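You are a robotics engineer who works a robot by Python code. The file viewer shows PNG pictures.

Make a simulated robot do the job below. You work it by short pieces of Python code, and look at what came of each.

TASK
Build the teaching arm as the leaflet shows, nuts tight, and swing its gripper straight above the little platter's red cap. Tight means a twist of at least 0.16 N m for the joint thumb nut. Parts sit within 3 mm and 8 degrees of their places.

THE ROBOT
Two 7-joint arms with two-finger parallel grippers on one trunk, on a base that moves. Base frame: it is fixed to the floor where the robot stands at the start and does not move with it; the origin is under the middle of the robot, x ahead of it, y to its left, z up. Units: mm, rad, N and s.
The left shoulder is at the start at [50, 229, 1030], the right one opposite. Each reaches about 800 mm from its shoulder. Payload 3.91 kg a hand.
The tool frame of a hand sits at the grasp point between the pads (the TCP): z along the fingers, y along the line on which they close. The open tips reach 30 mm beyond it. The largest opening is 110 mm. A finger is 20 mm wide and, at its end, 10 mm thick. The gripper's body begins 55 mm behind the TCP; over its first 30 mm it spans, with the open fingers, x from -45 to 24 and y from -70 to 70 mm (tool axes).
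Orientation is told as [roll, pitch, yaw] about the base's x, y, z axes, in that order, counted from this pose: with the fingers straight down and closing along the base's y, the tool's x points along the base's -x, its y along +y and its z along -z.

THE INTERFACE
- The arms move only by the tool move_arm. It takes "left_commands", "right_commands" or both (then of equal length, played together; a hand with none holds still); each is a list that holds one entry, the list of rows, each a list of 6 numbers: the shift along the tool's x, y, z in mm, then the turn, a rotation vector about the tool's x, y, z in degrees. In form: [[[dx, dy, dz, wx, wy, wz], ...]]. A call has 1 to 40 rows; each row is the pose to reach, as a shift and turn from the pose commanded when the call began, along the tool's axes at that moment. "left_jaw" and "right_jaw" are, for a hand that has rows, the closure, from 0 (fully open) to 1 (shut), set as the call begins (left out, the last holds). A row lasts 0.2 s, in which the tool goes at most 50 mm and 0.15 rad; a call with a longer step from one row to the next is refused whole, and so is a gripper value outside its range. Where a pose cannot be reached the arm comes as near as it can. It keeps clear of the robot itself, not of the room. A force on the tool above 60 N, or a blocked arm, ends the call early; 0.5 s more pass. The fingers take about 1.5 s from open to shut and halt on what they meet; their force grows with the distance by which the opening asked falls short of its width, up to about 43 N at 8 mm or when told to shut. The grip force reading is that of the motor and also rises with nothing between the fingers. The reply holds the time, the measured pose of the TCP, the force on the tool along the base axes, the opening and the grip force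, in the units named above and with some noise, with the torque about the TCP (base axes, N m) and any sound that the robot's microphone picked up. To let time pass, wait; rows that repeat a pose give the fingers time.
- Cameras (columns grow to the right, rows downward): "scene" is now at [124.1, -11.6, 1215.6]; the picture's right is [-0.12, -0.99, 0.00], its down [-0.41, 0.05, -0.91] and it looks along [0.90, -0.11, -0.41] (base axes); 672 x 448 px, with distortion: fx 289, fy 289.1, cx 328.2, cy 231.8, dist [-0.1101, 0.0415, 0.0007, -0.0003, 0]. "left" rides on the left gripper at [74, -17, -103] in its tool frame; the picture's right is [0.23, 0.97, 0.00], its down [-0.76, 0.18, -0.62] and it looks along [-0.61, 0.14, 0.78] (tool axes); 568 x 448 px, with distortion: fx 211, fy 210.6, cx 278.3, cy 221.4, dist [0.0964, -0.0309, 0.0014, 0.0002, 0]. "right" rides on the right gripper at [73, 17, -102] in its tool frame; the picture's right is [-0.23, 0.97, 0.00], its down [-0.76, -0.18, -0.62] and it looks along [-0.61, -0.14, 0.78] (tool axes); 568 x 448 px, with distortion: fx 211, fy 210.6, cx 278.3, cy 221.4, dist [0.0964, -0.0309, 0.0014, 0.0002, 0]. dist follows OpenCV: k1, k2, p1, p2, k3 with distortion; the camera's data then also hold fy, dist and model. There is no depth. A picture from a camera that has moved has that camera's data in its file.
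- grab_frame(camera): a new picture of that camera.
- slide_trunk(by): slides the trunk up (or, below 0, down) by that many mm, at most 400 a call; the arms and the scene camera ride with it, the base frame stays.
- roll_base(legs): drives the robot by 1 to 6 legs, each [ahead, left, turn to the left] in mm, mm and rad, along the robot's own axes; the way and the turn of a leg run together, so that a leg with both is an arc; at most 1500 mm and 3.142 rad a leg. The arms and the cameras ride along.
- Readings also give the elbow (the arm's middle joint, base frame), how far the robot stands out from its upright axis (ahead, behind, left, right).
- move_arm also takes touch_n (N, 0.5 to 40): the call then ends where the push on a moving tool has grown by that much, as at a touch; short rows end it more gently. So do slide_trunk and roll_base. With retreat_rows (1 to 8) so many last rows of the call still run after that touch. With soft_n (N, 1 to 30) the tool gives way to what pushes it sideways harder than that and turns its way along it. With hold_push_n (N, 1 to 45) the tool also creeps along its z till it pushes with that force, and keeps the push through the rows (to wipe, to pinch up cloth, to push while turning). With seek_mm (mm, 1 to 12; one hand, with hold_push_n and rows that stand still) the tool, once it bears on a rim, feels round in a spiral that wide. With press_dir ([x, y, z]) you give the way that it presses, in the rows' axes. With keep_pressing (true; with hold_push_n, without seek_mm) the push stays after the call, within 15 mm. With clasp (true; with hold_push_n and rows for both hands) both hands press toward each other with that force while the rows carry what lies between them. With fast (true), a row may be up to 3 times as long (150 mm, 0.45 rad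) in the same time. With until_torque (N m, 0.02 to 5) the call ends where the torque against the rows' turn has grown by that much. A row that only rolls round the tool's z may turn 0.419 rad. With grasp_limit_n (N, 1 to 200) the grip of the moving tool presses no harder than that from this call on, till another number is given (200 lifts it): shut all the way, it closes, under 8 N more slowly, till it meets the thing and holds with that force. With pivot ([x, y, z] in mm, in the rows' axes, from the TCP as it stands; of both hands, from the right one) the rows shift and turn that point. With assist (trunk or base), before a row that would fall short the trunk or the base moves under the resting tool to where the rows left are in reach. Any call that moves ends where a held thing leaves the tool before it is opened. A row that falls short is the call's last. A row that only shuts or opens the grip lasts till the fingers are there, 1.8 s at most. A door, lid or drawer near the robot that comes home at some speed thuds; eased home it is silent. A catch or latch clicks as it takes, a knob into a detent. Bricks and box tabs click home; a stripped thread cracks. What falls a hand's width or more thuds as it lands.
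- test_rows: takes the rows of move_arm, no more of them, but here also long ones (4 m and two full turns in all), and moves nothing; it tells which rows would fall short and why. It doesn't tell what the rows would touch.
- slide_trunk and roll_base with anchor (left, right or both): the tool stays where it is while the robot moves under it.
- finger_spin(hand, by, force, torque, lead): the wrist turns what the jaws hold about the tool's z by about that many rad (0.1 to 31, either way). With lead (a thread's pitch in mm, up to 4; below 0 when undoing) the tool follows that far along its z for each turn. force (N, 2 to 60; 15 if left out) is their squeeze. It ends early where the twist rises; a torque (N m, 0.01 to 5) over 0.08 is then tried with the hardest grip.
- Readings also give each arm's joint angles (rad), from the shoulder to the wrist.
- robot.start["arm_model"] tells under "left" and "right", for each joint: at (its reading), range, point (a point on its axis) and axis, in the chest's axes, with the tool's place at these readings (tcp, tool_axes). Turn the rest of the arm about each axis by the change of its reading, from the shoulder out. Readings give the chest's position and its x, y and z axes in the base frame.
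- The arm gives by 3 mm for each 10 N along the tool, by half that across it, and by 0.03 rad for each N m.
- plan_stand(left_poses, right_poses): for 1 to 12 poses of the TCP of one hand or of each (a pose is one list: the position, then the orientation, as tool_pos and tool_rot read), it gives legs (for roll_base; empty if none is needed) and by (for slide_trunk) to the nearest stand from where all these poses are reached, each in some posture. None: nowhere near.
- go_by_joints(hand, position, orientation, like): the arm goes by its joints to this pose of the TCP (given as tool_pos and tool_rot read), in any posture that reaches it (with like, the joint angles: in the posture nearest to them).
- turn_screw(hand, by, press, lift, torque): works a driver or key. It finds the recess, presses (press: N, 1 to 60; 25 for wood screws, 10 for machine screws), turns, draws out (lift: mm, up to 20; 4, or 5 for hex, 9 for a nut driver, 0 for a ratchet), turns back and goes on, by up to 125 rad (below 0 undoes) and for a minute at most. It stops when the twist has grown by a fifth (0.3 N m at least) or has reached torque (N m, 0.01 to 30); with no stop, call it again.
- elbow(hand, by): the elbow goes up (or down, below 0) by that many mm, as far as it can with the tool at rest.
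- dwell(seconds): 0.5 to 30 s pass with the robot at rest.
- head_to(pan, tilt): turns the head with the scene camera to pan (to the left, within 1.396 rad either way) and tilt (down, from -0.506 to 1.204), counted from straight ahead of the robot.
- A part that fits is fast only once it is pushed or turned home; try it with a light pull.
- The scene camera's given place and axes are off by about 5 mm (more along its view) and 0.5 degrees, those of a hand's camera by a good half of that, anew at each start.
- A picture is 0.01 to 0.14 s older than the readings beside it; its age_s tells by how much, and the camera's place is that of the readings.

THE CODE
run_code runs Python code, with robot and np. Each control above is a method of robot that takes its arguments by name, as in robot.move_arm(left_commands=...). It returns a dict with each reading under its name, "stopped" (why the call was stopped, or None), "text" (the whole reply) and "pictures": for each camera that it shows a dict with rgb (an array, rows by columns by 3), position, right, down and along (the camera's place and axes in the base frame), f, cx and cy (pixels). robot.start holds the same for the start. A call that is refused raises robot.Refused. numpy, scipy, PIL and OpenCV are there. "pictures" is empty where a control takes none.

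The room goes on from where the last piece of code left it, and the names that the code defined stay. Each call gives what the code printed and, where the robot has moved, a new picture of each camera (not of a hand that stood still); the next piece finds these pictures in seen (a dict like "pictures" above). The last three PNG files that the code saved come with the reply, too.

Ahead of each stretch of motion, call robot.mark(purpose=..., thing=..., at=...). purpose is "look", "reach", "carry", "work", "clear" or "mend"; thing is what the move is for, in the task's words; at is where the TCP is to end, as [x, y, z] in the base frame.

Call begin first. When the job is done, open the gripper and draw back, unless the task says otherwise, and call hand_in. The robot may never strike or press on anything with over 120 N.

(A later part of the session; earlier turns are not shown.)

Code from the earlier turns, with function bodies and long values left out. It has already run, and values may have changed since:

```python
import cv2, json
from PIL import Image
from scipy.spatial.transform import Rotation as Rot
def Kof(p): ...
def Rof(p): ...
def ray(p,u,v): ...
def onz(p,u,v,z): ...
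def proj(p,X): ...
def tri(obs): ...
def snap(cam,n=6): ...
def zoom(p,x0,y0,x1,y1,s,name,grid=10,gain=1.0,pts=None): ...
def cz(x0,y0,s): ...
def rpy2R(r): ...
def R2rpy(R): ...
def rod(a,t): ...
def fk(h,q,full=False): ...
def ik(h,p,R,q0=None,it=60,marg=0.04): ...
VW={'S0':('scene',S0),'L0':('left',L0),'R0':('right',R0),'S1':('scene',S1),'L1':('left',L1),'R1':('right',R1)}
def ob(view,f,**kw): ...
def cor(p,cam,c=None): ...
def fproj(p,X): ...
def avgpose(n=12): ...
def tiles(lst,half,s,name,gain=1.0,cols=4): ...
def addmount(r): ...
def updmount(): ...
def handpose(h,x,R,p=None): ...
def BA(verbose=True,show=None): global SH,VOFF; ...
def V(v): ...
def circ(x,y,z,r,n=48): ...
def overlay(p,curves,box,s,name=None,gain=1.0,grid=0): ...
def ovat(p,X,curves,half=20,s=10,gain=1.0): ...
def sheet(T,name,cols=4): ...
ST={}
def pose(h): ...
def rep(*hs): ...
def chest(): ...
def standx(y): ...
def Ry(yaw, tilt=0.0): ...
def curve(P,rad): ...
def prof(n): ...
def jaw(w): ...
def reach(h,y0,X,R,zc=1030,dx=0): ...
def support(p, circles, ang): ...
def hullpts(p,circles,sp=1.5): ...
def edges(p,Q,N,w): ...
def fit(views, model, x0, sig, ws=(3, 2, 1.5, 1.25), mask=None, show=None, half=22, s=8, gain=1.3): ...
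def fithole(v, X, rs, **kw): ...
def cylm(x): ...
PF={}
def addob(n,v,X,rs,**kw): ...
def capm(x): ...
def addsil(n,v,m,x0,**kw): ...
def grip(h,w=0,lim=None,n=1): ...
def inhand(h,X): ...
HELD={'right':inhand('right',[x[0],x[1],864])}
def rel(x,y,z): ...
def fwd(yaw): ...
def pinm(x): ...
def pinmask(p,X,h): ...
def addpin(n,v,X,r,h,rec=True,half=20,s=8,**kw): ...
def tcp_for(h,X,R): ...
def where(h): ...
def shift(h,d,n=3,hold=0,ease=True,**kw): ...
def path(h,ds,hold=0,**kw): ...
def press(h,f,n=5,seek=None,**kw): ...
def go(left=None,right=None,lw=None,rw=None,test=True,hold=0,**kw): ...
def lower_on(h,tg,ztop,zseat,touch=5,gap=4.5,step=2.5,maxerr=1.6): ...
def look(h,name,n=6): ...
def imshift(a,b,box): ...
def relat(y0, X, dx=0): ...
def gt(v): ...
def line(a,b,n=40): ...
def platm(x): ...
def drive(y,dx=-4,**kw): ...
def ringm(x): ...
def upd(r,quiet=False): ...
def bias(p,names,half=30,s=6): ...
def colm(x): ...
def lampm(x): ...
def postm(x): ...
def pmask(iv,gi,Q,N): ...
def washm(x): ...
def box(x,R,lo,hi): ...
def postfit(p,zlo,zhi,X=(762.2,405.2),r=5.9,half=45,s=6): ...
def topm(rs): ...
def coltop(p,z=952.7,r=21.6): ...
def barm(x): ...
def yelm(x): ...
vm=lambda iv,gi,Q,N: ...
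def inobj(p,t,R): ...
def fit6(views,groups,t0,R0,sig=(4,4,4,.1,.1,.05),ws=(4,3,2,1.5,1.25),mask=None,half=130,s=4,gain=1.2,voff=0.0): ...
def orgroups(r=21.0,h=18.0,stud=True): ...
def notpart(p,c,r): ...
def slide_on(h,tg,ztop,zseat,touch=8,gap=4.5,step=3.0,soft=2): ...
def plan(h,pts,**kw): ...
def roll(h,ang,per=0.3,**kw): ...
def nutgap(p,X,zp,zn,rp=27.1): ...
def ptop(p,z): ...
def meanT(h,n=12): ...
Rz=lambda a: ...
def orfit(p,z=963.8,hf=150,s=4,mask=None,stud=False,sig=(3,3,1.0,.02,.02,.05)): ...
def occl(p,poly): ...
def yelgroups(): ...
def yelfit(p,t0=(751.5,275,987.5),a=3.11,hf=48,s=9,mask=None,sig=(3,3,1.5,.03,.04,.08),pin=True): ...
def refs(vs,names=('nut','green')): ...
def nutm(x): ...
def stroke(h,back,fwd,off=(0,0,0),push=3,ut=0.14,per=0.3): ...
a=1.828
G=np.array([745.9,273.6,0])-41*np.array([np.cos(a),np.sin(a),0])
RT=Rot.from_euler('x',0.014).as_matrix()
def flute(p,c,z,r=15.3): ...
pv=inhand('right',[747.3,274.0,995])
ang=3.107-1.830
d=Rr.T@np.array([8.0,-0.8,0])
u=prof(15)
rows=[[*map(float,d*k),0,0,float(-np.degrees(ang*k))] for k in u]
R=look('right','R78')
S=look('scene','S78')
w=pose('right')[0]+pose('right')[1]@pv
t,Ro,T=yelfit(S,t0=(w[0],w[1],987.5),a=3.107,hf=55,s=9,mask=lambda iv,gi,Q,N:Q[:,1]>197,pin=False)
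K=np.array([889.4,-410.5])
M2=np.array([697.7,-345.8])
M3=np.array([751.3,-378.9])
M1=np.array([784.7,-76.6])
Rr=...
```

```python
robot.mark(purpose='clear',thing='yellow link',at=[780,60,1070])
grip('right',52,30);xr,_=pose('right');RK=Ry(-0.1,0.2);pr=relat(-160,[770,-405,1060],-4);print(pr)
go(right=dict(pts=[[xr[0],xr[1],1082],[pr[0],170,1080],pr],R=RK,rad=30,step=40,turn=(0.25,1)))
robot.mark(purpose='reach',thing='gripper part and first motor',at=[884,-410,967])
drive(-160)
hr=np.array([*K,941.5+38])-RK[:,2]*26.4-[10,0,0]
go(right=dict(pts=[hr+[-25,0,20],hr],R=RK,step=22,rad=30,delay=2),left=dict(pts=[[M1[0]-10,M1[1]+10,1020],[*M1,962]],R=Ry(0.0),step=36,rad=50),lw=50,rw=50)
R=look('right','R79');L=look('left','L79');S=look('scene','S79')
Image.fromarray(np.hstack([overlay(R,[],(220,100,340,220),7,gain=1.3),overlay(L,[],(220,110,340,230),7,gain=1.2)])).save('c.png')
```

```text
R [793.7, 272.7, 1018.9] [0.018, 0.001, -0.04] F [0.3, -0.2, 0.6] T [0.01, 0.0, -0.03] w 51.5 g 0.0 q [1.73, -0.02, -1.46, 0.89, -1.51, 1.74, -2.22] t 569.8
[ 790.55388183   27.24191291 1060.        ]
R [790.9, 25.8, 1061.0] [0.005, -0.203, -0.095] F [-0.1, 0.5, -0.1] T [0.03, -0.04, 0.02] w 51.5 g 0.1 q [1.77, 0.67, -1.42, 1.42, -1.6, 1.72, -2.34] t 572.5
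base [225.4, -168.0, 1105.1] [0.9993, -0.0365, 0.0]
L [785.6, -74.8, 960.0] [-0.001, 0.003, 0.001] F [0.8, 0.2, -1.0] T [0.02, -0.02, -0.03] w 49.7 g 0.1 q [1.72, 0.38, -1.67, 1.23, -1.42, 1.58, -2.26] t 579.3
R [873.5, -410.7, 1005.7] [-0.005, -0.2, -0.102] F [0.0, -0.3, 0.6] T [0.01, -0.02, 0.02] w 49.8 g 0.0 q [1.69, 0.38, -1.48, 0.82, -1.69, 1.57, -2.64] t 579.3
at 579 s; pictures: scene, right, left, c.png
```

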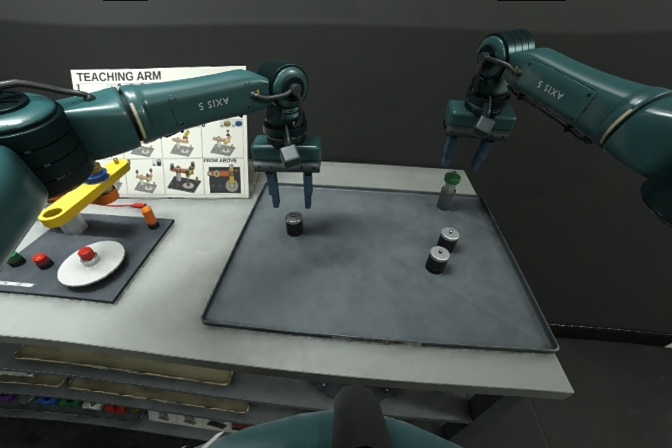

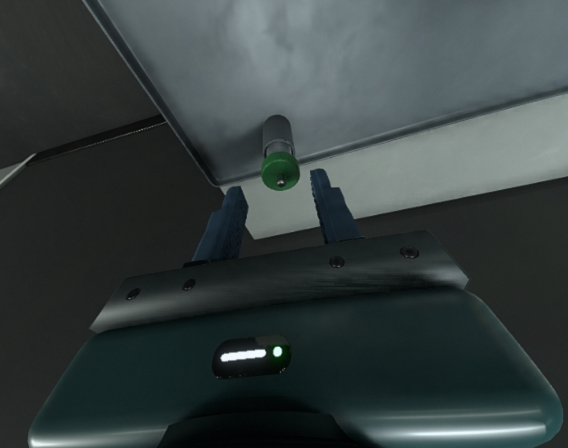

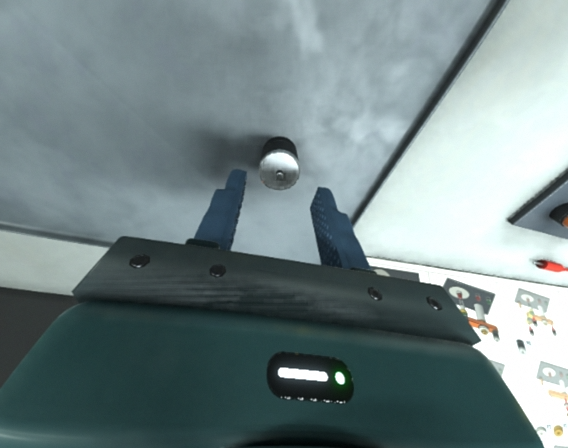

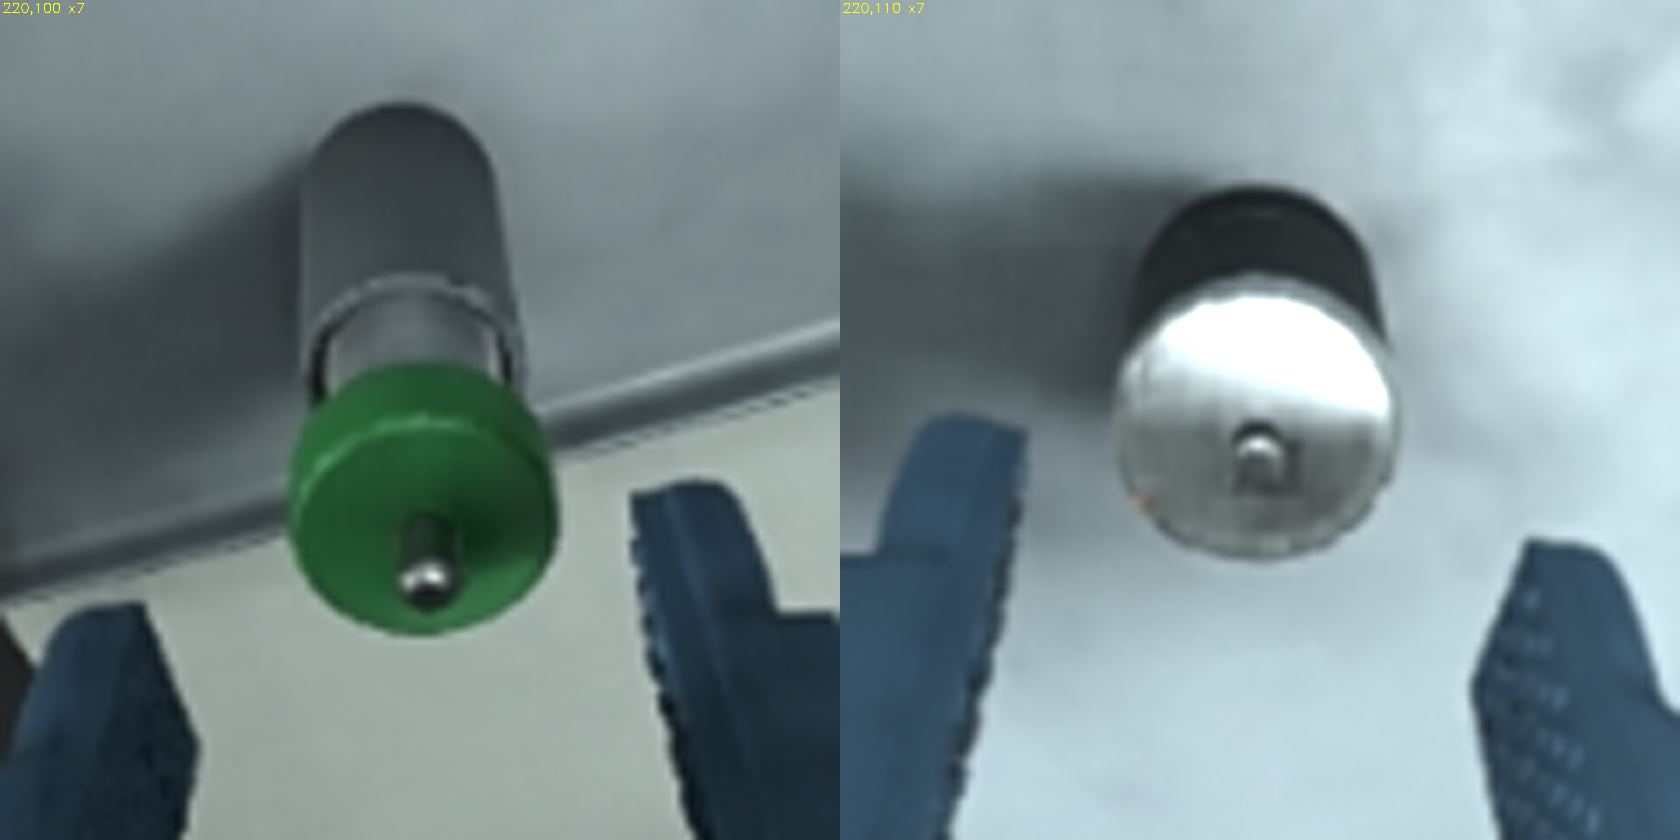

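```python
print(ST['left_elbow'])
def knobm(x):
    X,Y,z0,r,h=x[:5];return [[(X,Y,z0,r-.6),(X,Y,z0+.6,r),(X,Y,z0+h-1,r),(X,Y,z0+h,r-1)],[(X,Y,z0+h,3.4),(X,Y,z0+h+9,3.4),(X,Y,z0+h+10,2.4)]]
def cupm(x): return [[(x[0],x[1],863.3,x[2]),(x[0],x[1],x[3],x[2])],[(x[0],x[1],x[3],x[2])]]
x,sd,T=fit([R,S],knobm,[*K,934.3,16.6,14.5],[4,4,3,.5,1.5],half=34,s=10);print('knob',x.round(1),sd.round(2));KP=x.copy()
x,sd,T1=fit([R],knobm,KP,[4,4,.05,.5,1.5],half=34,s=10);print('knob R',x.round(1),sd.round(2));KP=x.copy()
x,sd,T2=fit([R],cupm,[*K,15.5,912],[4,4,1,4],half=34,s=10,mask=lambda iv,gi,Q,N:Q[:,1]<153);print('cup',x.round(1),sd.round(2));CUP=x.copy()
def motm(x):
    X,Y,z0,r,h=x[:5];return [[(X,Y,z0,r-.8),(X,Y,z0+.8,r),(X,Y,z0+h-1,r),(X,Y,z0+h,r-1)],[(X,Y,z0+h,2.6),(X,Y,z0+h+3.5,2.6)]]
x,sd,T3=fit([L],motm,[*M1,863.3,17,36],[4,4,.05,1,3],half=34,s=10);print('motor L',x.round(1),sd.round(2));MP=x.copy()
for v in ('R50','R51'):
    for c in (M2,M3):
        x,sd,T4=fit([V(v)],motm,[*c,863.3,17,36],[4,4,.05,1,3],ws=(5,3,2,1.5),half=56,s=6);print(v,x.round(1),sd.round(2))
sheet([T1[0],T2[0],T3[0],cv2.resize(T4[0],(680,680))],'a.png',2)
```

```text
[581.4, 147.9, 1145.5]
knob [ 892.5 -411.6  932.    16.8   13.7] [0.46 0.16 0.65 0.14 0.45]
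knob R [ 892.5 -411.6  932.    16.8   13.6] [0.24 0.12 0.05 0.15 0.48]
cup [ 891.4 -411.7   15.7  911.7] [0.26 0.13 0.14 0.49]
motor L [784.6 -75.5 863.3  16.9  39.3] [0.26 0.11 0.05 0.17 0.78]
R50 [ 698.2 -346.2  863.3   16.2   42.1] [0.24 0.12 0.05 0.18 1.34]
R50 [ 751.  -378.9  863.3   16.2   41.8] [0.1  0.23 0.05 0.15 0.97]
R51 [ 698.5 -344.3  863.3   15.2   46.4] [0.21 0.11 0.05 0.16 0.86]
R51 [ 750.4 -377.7  863.3   16.3   41. ] [0.1  0.18 0.05 0.12 0.47]
at 579 s; pictures: a.png
```

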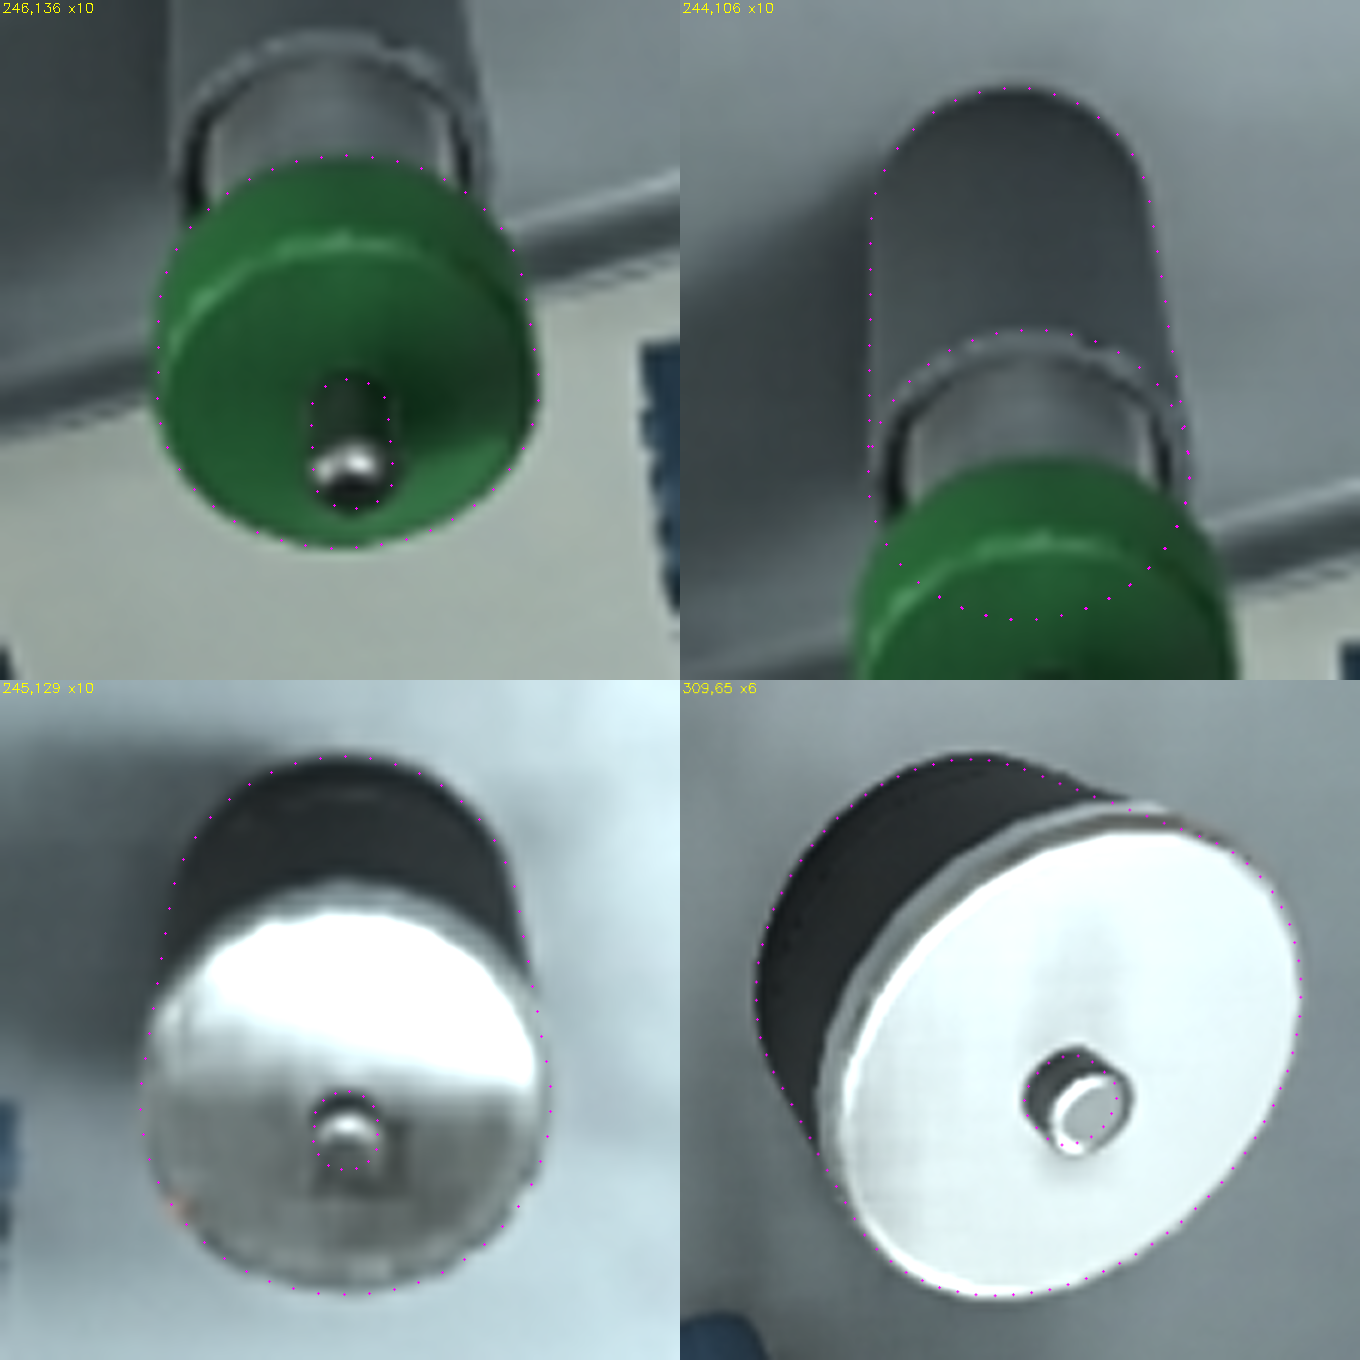

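```python
gr=np.array([892,KP[1],941.3])-RK[:,2]*25.4;print(gr)
robot.mark(purpose='reach',thing='gripper part and first motor',at=[float(v) for v in gr])
go(right=dict(pts=[gr+[-1,0,20],gr],R=RK,step=10,rad=15),left=dict(pts=[[MP[0],MP[1],935],[MP[0],MP[1],910]],R=Ry(0.0),step=12,rad=15),lw=44,rw=45)
R=look('right','R80');L=look('left','L80');S=look('scene','S80')
x,sd,T1=fit([R],knobm,[892,KP[1],932.5,16.8,13.7],[4,4,1.5,.05,.2],half=36,s=10);print('knob R',x.round(1),sd.round(2),inhand('right',x[:3]).round(1));KP=x.copy()
x,sd,T3=fit([L],motm,[MP[0],MP[1],863.3,16.3,41],[4,4,1,.1,.5],half=36,s=10);print('motor L',x.round(1),sd.round(2),inhand('left',x[:3]).round(1));MP=x.copy()
sheet([T1[0],T3[0]],'a.png',2)
```

```text
[ 886.97900898 -411.12049757  966.19369108]
L [783.7, -75.4, 912.6] [-0.001, 0.003, 0.001] F [0.4, 0.4, -0.4] T [-0.02, 0.01, -0.04] w 43.7 g 0.1 q [1.64, 0.38, -1.7, 1.25, -1.48, 1.5, -2.24] t 581.3
R [886.5, -410.3, 966.1] [0.003, -0.198, -0.103] F [-0.3, 0.3, 1.4] T [0.01, 0.01, 0.02] w 44.9 g 0.1 q [1.62, 0.34, -1.48, 0.73, -1.7, 1.5, -2.69] t 581.3
knob R [ 891.9 -409.6  932.    16.8   13.6] [0.44 0.14 0.57 0.05 0.18] [ 1.5  1.2 34.4]
motor L [783.5 -76.4 864.1  16.4  40.8] [0.36 0.12 0.7  0.09 0.37] [ 0.1 -1.  48.5]
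at 581 s; pictures: scene, right, left, a.png
```

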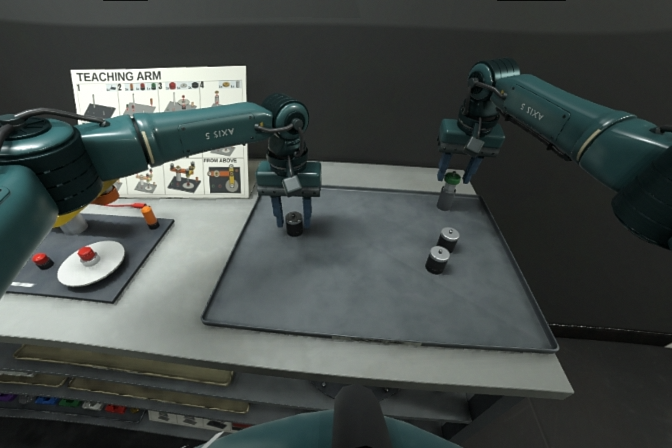

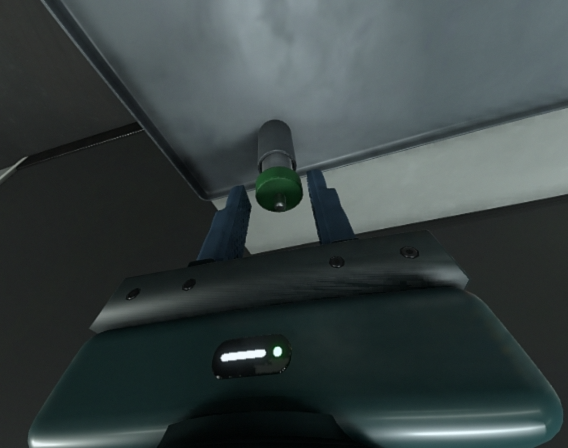

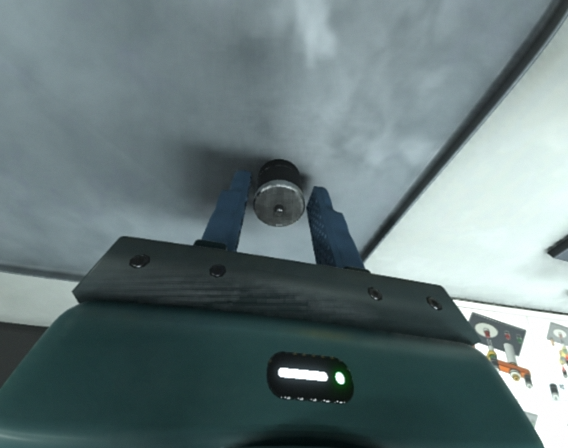

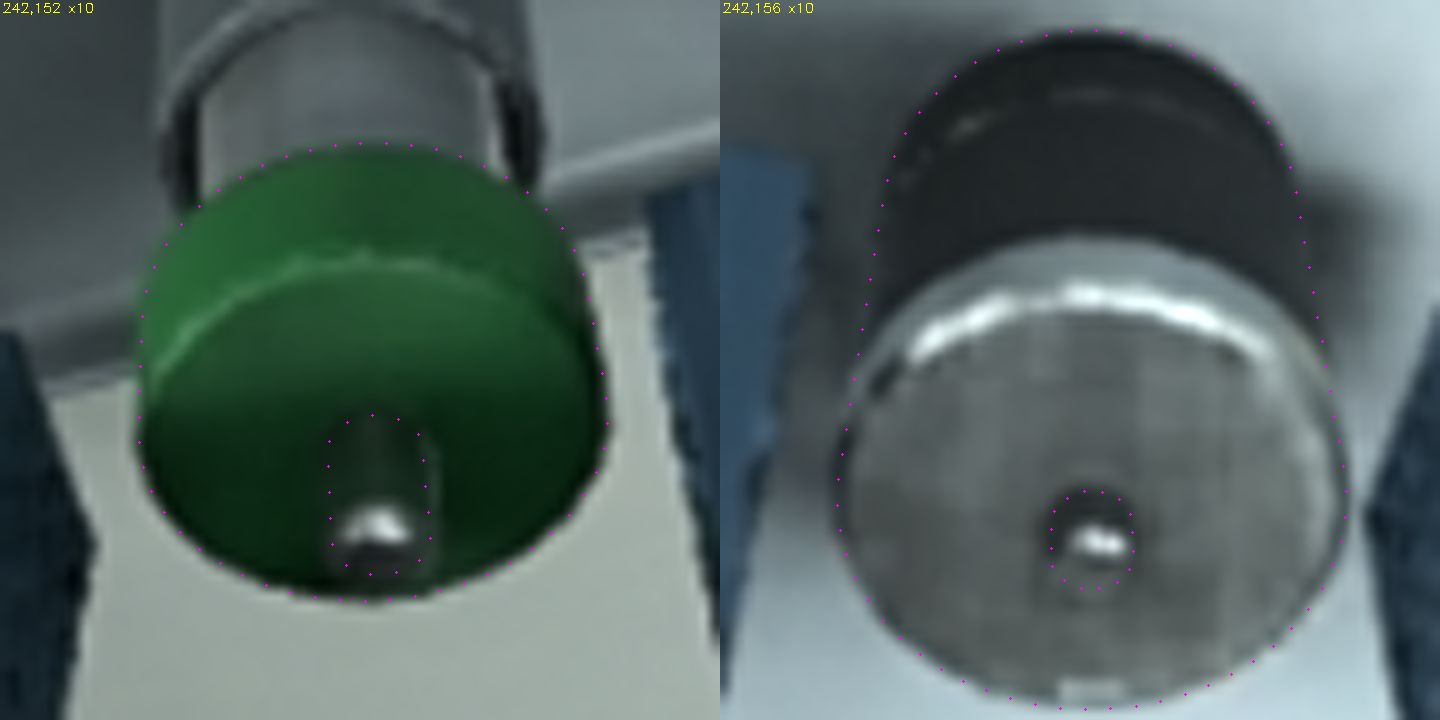

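```python
r=upd(robot.move_arm(left_commands=[[[0,-1.2,0.8,0,0,0]]*5],right_commands=[[[0,1.4,0,0,0,0]]*5],left_jaw=1.0,right_jaw=1.0,grasp_limit_n=32));rep()
R=look('right','R81');L=look('left','L81')
x,sd,T1=fit([R],knobm,KP,[4,4,1,.05,.2],half=36,s=10);print('knob R',x.round(1),sd.round(2),inhand('right',x[:3]).round(1));KP=x.copy();HELD['right']=inhand('right',x[:3])
x,sd,T3=fit([L],motm,[MP[0],MP[1],863.6,16.3,41],[4,4,.7,.1,.3],half=36,s=10);print('motor L',x.round(1),sd.round(2),inhand('left',x[:3]).round(1));MP=x.copy();HELD['left']=inhand('left',x[:3])
x,sd,T2=fit([R],cupm,CUP,[4,4,.1,.5],half=36,s=10,mask=lambda iv,gi,Q,N:Q[:,1]<168);print('cup',x.round(1),sd.round(2));CUP=x.copy()
sheet([T1[0],T3[0]],'a.png',2)
```

```text
L [784.2, -75.9, 909.4] [-0.001, 0.003, 0.001] F [0.0, -1.6, 0.2] T [-0.01, 0.01, -0.02] w 33.3 g 28.3 q [1.64, 0.38, -1.7, 1.25, -1.48, 1.5, -2.24] t 582.8
R [886.7, -408.9, 966.8] [0.004, -0.197, -0.1] F [0.5, -1.3, -0.1] T [0.02, -0.01, 0.01] w 33.0 g 25.6 q [1.62, 0.34, -1.48, 0.73, -1.7, 1.5, -2.68] t 582.8
knob R [ 892.4 -410.1  932.5   16.8   13.6] [0.43 0.15 0.55 0.05 0.18] [ 1.1 -0.7 34.8]
motor L [783.6 -76.4 863.3  16.3  40.8] [0.3  0.11 0.53 0.08 0.25] [ 0.5 -0.5 46.1]
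cup [ 891.4 -410.4   15.7  912. ] [0.17 0.1  0.08 0.31]
at 583 s; pictures: scene, right, left, a.png
```

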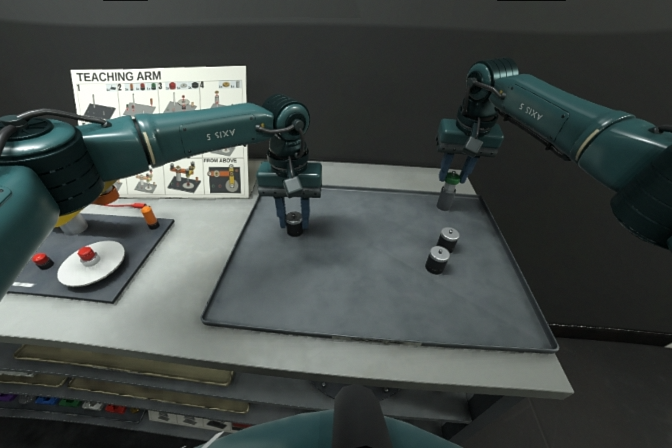

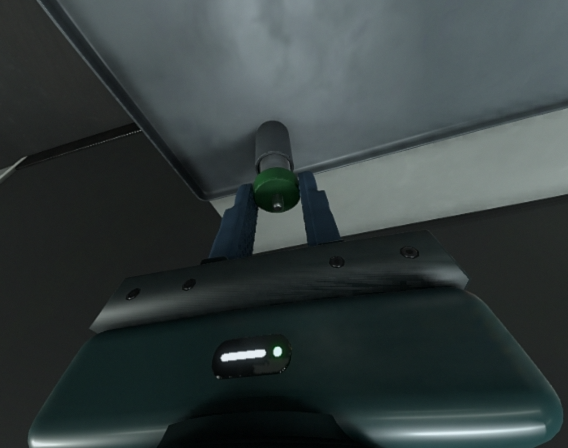

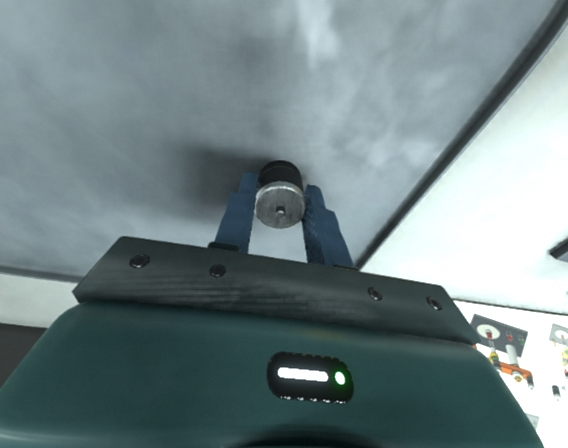

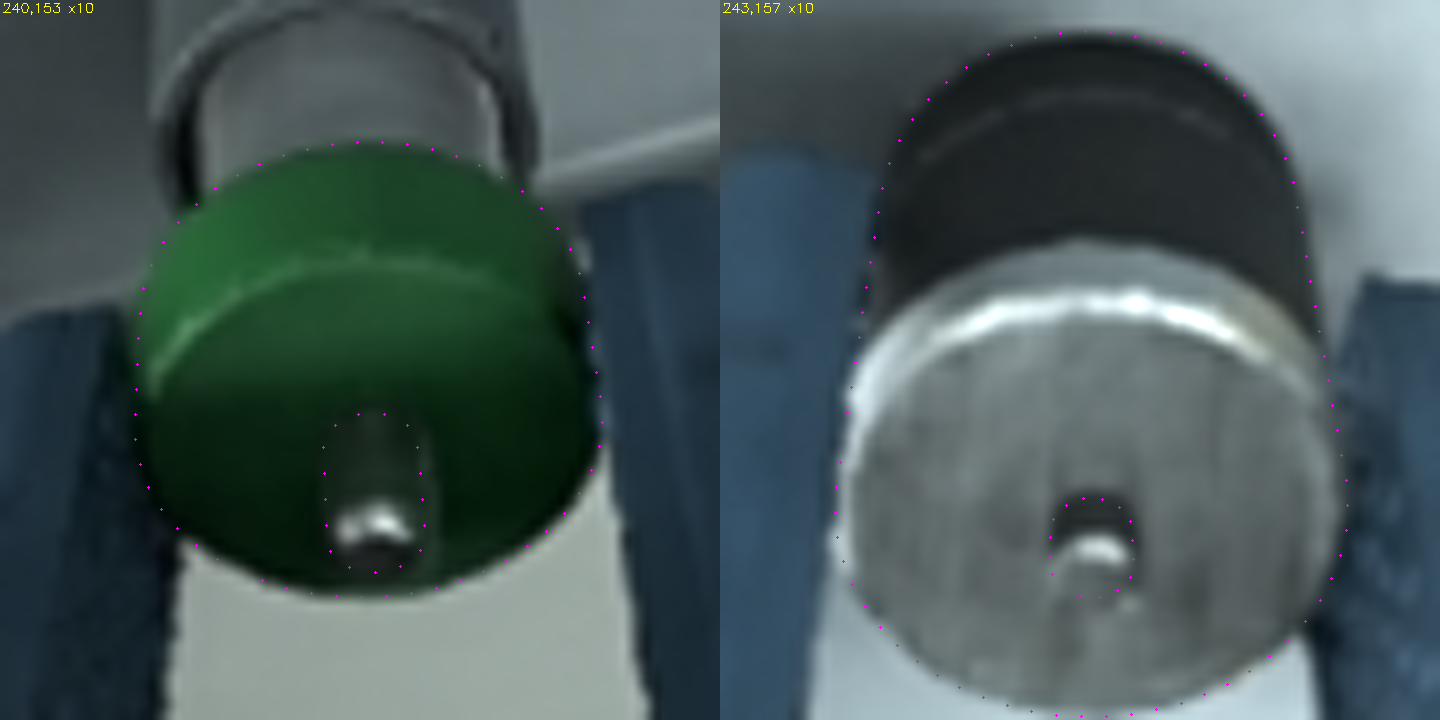

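```python
robot.mark(purpose='carry',thing='gripper part out of its cup',at=[886.7,-409,1030])
xr,_=pose('right');xl,_=pose('left')
go(right=dict(pts=[xr+[0,0,30],xr+[0,0,64]],step=9,rad=5),left=dict(pts=[xl+[0,0,70],xl+[-40,30,175]],step=22,rad=40))
R=look('right','R82');S=look('scene','S82')
u,v=fproj(S,where('right'))[0].astype(int)
Image.fromarray(np.hstack([overlay(R,[],(225,90,335,220),7,gain=1.4),overlay(S,[],(u-40,v-15,u+30,v+76),10,gain=1.5)])).save('c.png')
```

```text
L [744.0, -47.5, 1086.0] [0.001, 0.003, 0.001] F [-0.8, -0.1, -0.7] T [-0.02, 0.02, 0.02] w 33.3 g 28.3 q [1.93, 0.48, -1.57, 1.35, -1.29, 1.8, -2.21] t 585.5
R [885.9, -409.6, 1029.7] [0.005, -0.197, -0.104] F [0.0, 0.0, -1.0] T [-0.01, -0.01, 0.01] w 33.0 g 25.5 q [1.73, 0.29, -1.47, 0.64, -1.67, 1.6, -2.74] t 585.5
    left part at [ 743.4  -47.9 1039.9]
    right part at [ 891.6 -410.7  995.4]
at 586 s; pictures: scene, right, left, c.png
```

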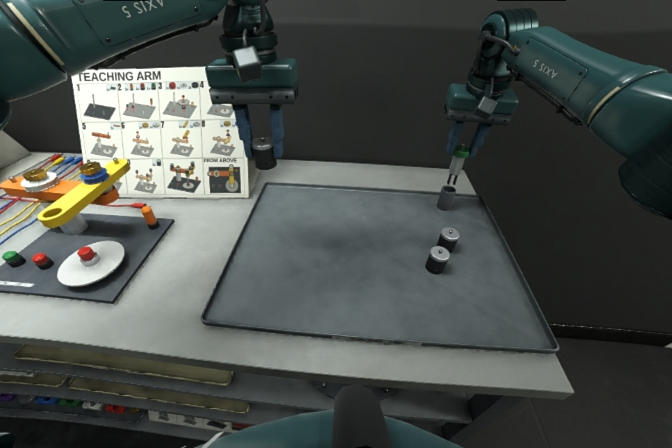

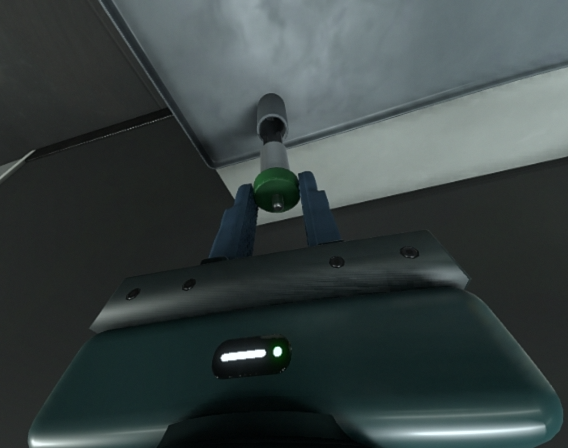

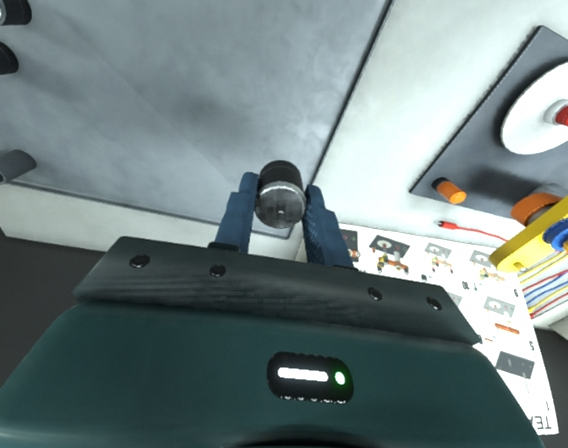

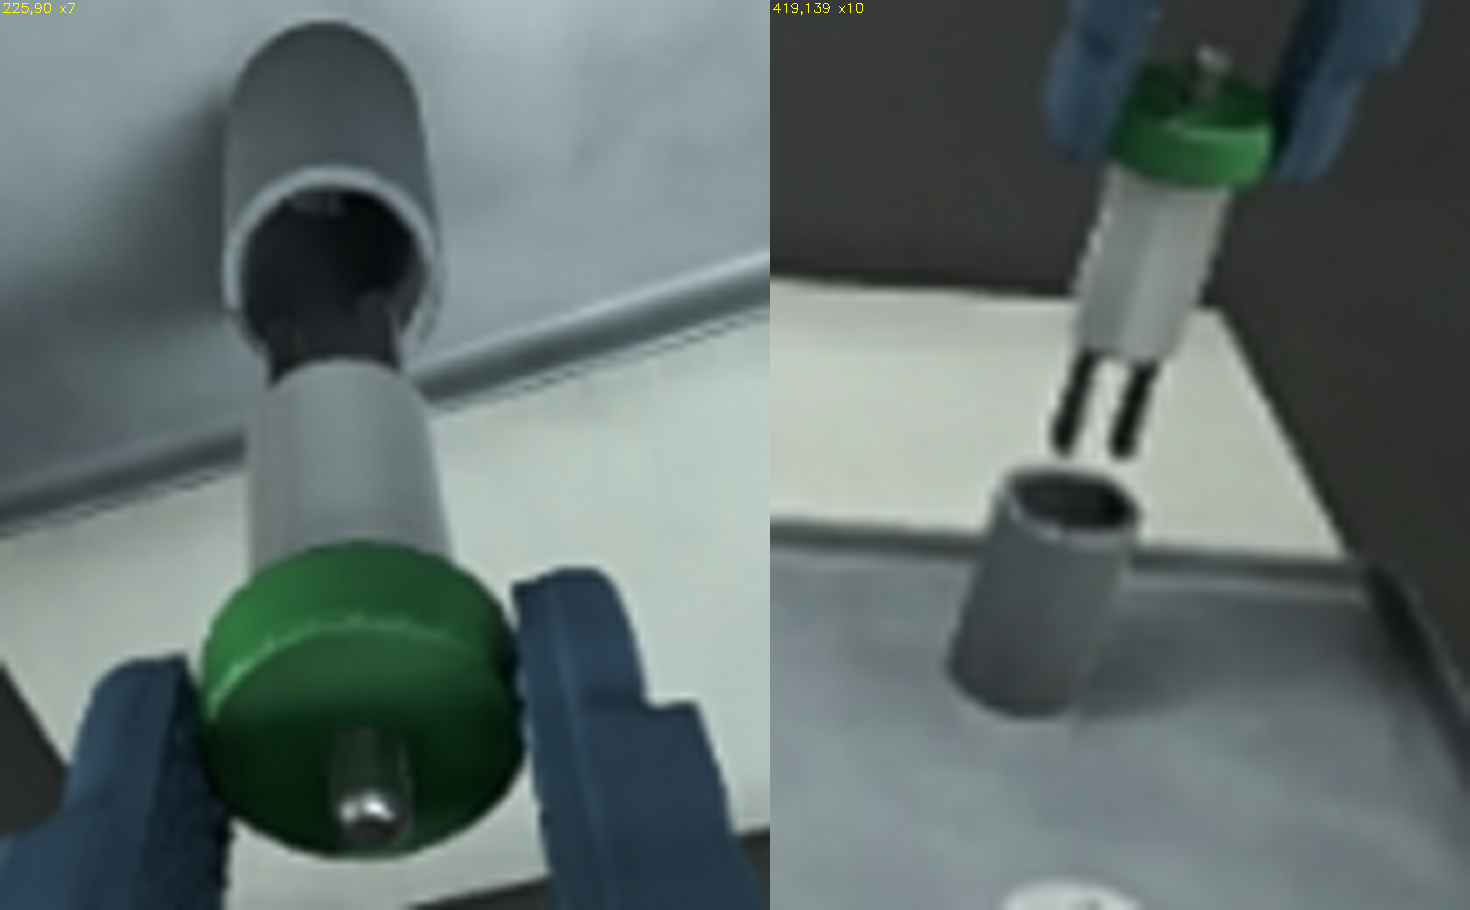

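```python
def rot(im,deg):
    h,w=im.shape[:2];M=cv2.getRotationMatrix2D((w/2,h/2),deg,1);return cv2.warpAffine(im,M,(w,h),flags=cv2.INTER_CUBIC)
a=overlay(V('R77'),[],(375,125,475,225),9,gain=1.0);b=overlay(V('R77'),[],(410,10,510,110),9,gain=1.0)
Image.fromarray(np.hstack([rot(a,-110),rot(b,-110)])).save('a.png')
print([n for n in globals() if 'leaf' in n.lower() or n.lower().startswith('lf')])
```

```text
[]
at 586 s; pictures: a.png
```

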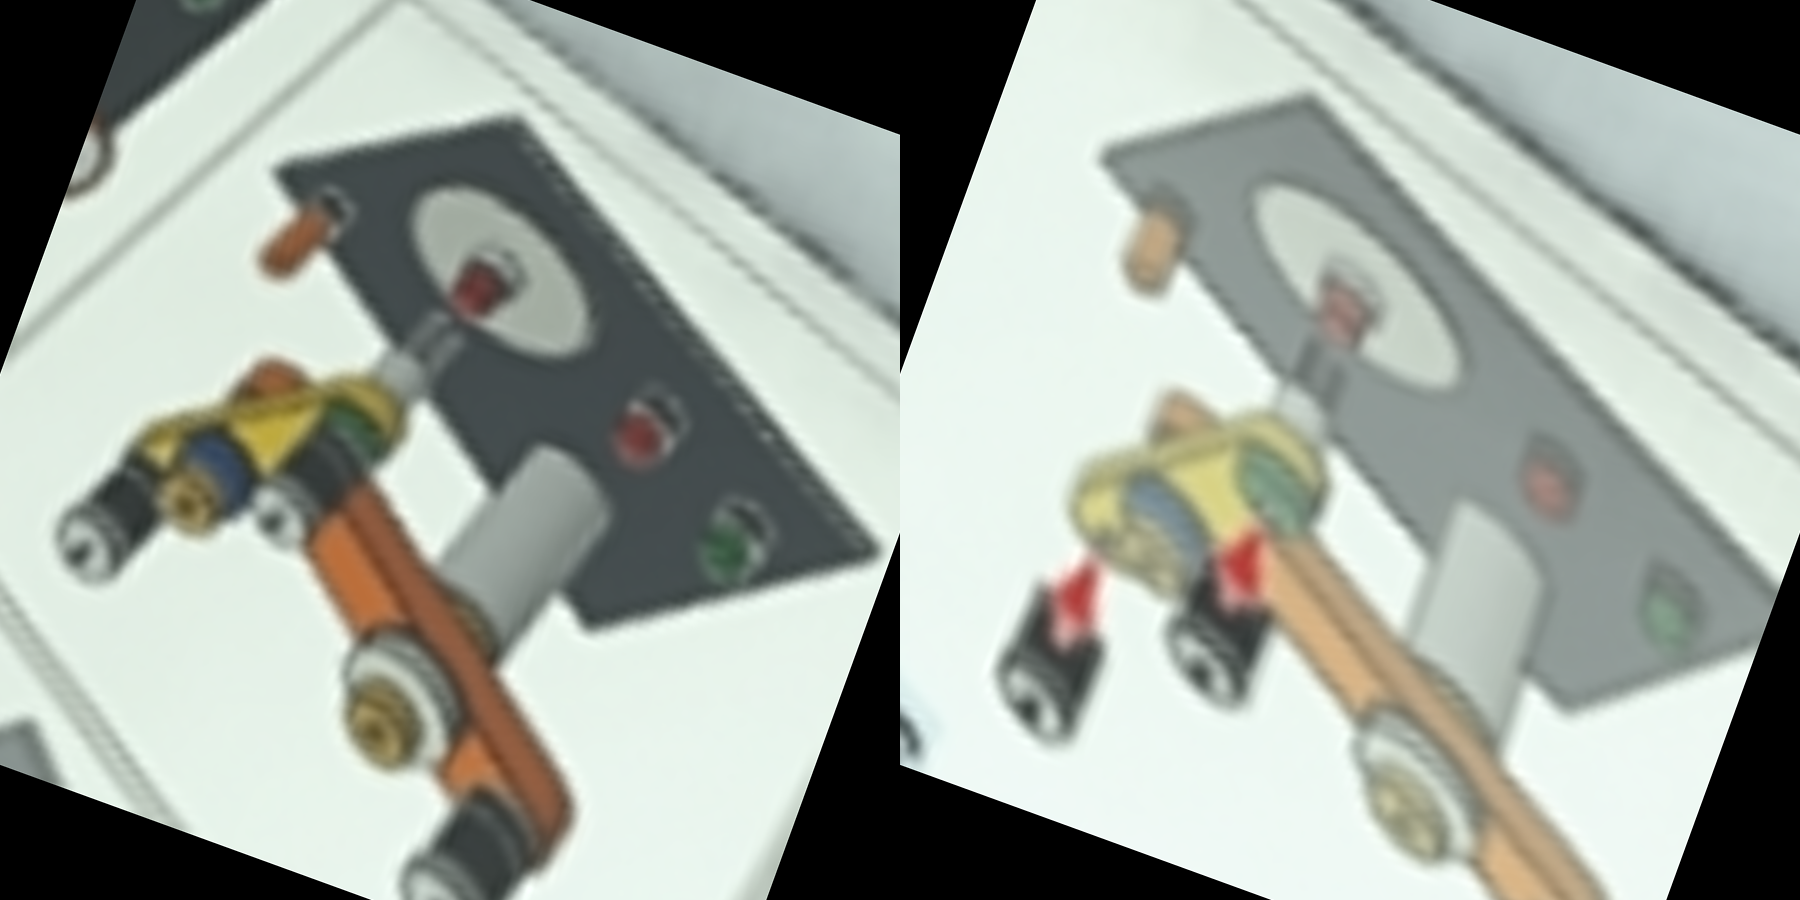

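```python
RG=Ry(-0.05,0.2);hr=tcp_for('right',[657,279.5,1102],RG);hl=tcp_for('left',[770,465,1052],Ry(0.0))
robot.mark(purpose='carry',thing='gripper part to the big hole of the yellow link',at=[float(v) for v in hr])
pr=relat(225,hr,-4);pl=relat(225,hl,-4);print(pr,pl);xr,_=pose('right')
go(right=dict(pts=[xr+[-20,0,40],[720,-260,1136],pr],R=RG,step=42,rad=80),left=dict(pts=[[748,10,1099],pl],step=20))
drive(225);rep();print(where('right').round(1),where('left').round(1))
R=look('right','R83');S=look('scene','S83');L=look('left','L83')
```

```text
[ 634.58670436 -109.92248913 1136.31388597] [ 752.33446948   76.0208931  1098.13106358]
L [749.7, 77.3, 1097.5] [-0.001, 0.003, 0.001] F [-0.4, -0.6, -1.4] T [0.01, -0.04, -0.03] w 33.3 g 28.2 q [1.96, 0.73, -1.6, 1.35, -1.33, 1.86, -2.46] t 588.6
R [632.1, -109.7, 1133.8] [0.0, -0.203, -0.044] F [-0.8, -0.3, 0.5] T [-0.02, -0.01, 0.01] w 33.0 g 25.6 q [2.05, 0.03, -1.43, 1.43, -1.31, 1.76, -1.69] t 588.6
    left part at [ 749.1   76.8 1051.4]
    right part at [ 638.  -110.7 1099.5]
base [245.9, 218.1, 1104.4] [0.9981, -0.0617, -0.0001]
L [776.4, 448.4, 1097.5] [-0.003, 0.001, -0.025] F [-0.2, 0.3, -1.2] T [-0.02, 0.0, -0.01] w 33.3 g 28.2 q [1.96, 0.73, -1.6, 1.35, -1.33, 1.86, -2.46] t 592.4
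R [653.6, 266.8, 1134.6] [-0.001, -0.204, -0.07] F [0.6, -0.3, 0.2] T [0.02, 0.04, 0.0] w 33.0 g 25.6 q [2.05, 0.02, -1.42, 1.43, -1.31, 1.76, -1.69] t 592.4
[ 659.6  265.6 1100.3] [ 775.9  447.8 1051.4]
at 592 s; pictures: scene, right, left
```

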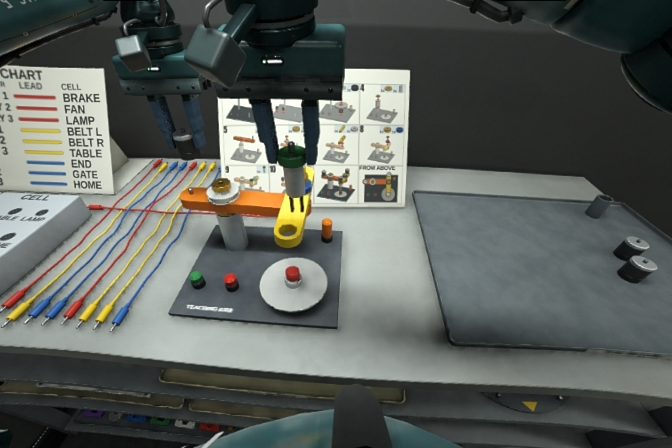

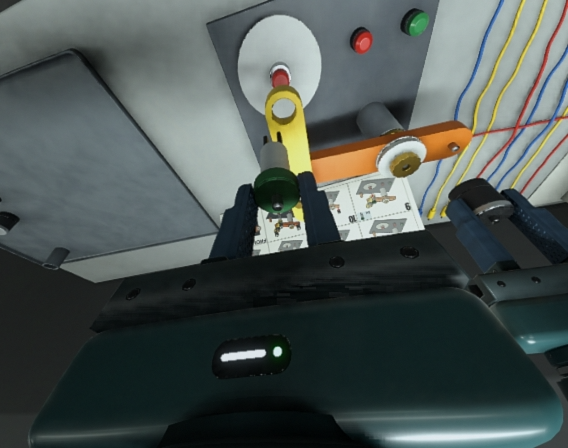

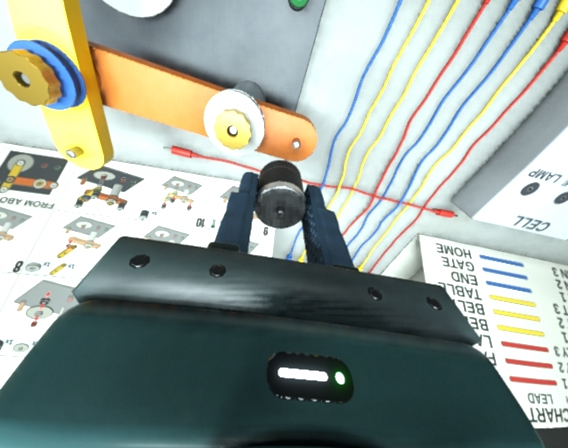

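```python
x,sd,T=fit([R],topm(0),[653,279.2,1001.5,12.3],[4,4,.05,.5],half=30,s=12);print('hole R',x.round(1),sd.round(2));BH=x.copy()
x,sd,T1=fit([S],topm(0),[653,279.2,1001.5,12.3],[4,4,.05,.5],half=30,s=12);print('hole S',x.round(1),sd.round(2))
x,sd,_=fit([S,R],topm(0),[653,279.2,1001.5,12.3],[4,4,3,.5],half=30,s=12);print('hole both',x.round(1),sd.round(2))
w=where('right');u,v=fproj(S,w-[0,0,27])[0].astype(int)
def gripgroups(rs=11.9,ls=44):
    return [[(0,0,0,16.2),(0,0,.6,16.8),(0,0,12.6,16.8),(0,0,13.6,15.8)],[(0,0,0,rs),(0,0,-ls+1,rs),(0,0,-ls,rs-1)]]
cv=[circ(w[0],w[1],w[2]+z,r,30) for z,r in ((0,16.8),(-44,11.9),(-69,9))]
Image.fromarray(np.hstack([T[0],T1[0]])).save('a.png')
Image.fromarray(np.hstack([overlay(R,cv,(245,115,305,215),10,gain=1.4),overlay(S,cv,(u-30,v-42,u+30,v+41),12,gain=1.3)[:996].repeat(1,0).tolist() and np.pad(overlay(S,cv,(u-30,v-42,u+30,v+41),12,gain=1.3),((0,4),(0,0),(0,0)))])).save('c.png')
```

```text
hole R [ 653.3  279.5 1001.5   12.3] [0.14 0.15 0.05 0.1 ]
hole S [ 654.3  279.4 1001.5   12.2] [0.33 0.29 0.05 0.2 ]
hole both [ 652.8  279.5 1002.7   12.2] [0.27 0.14 0.47 0.1 ]
at 592 s; pictures: a.png, c.png
```

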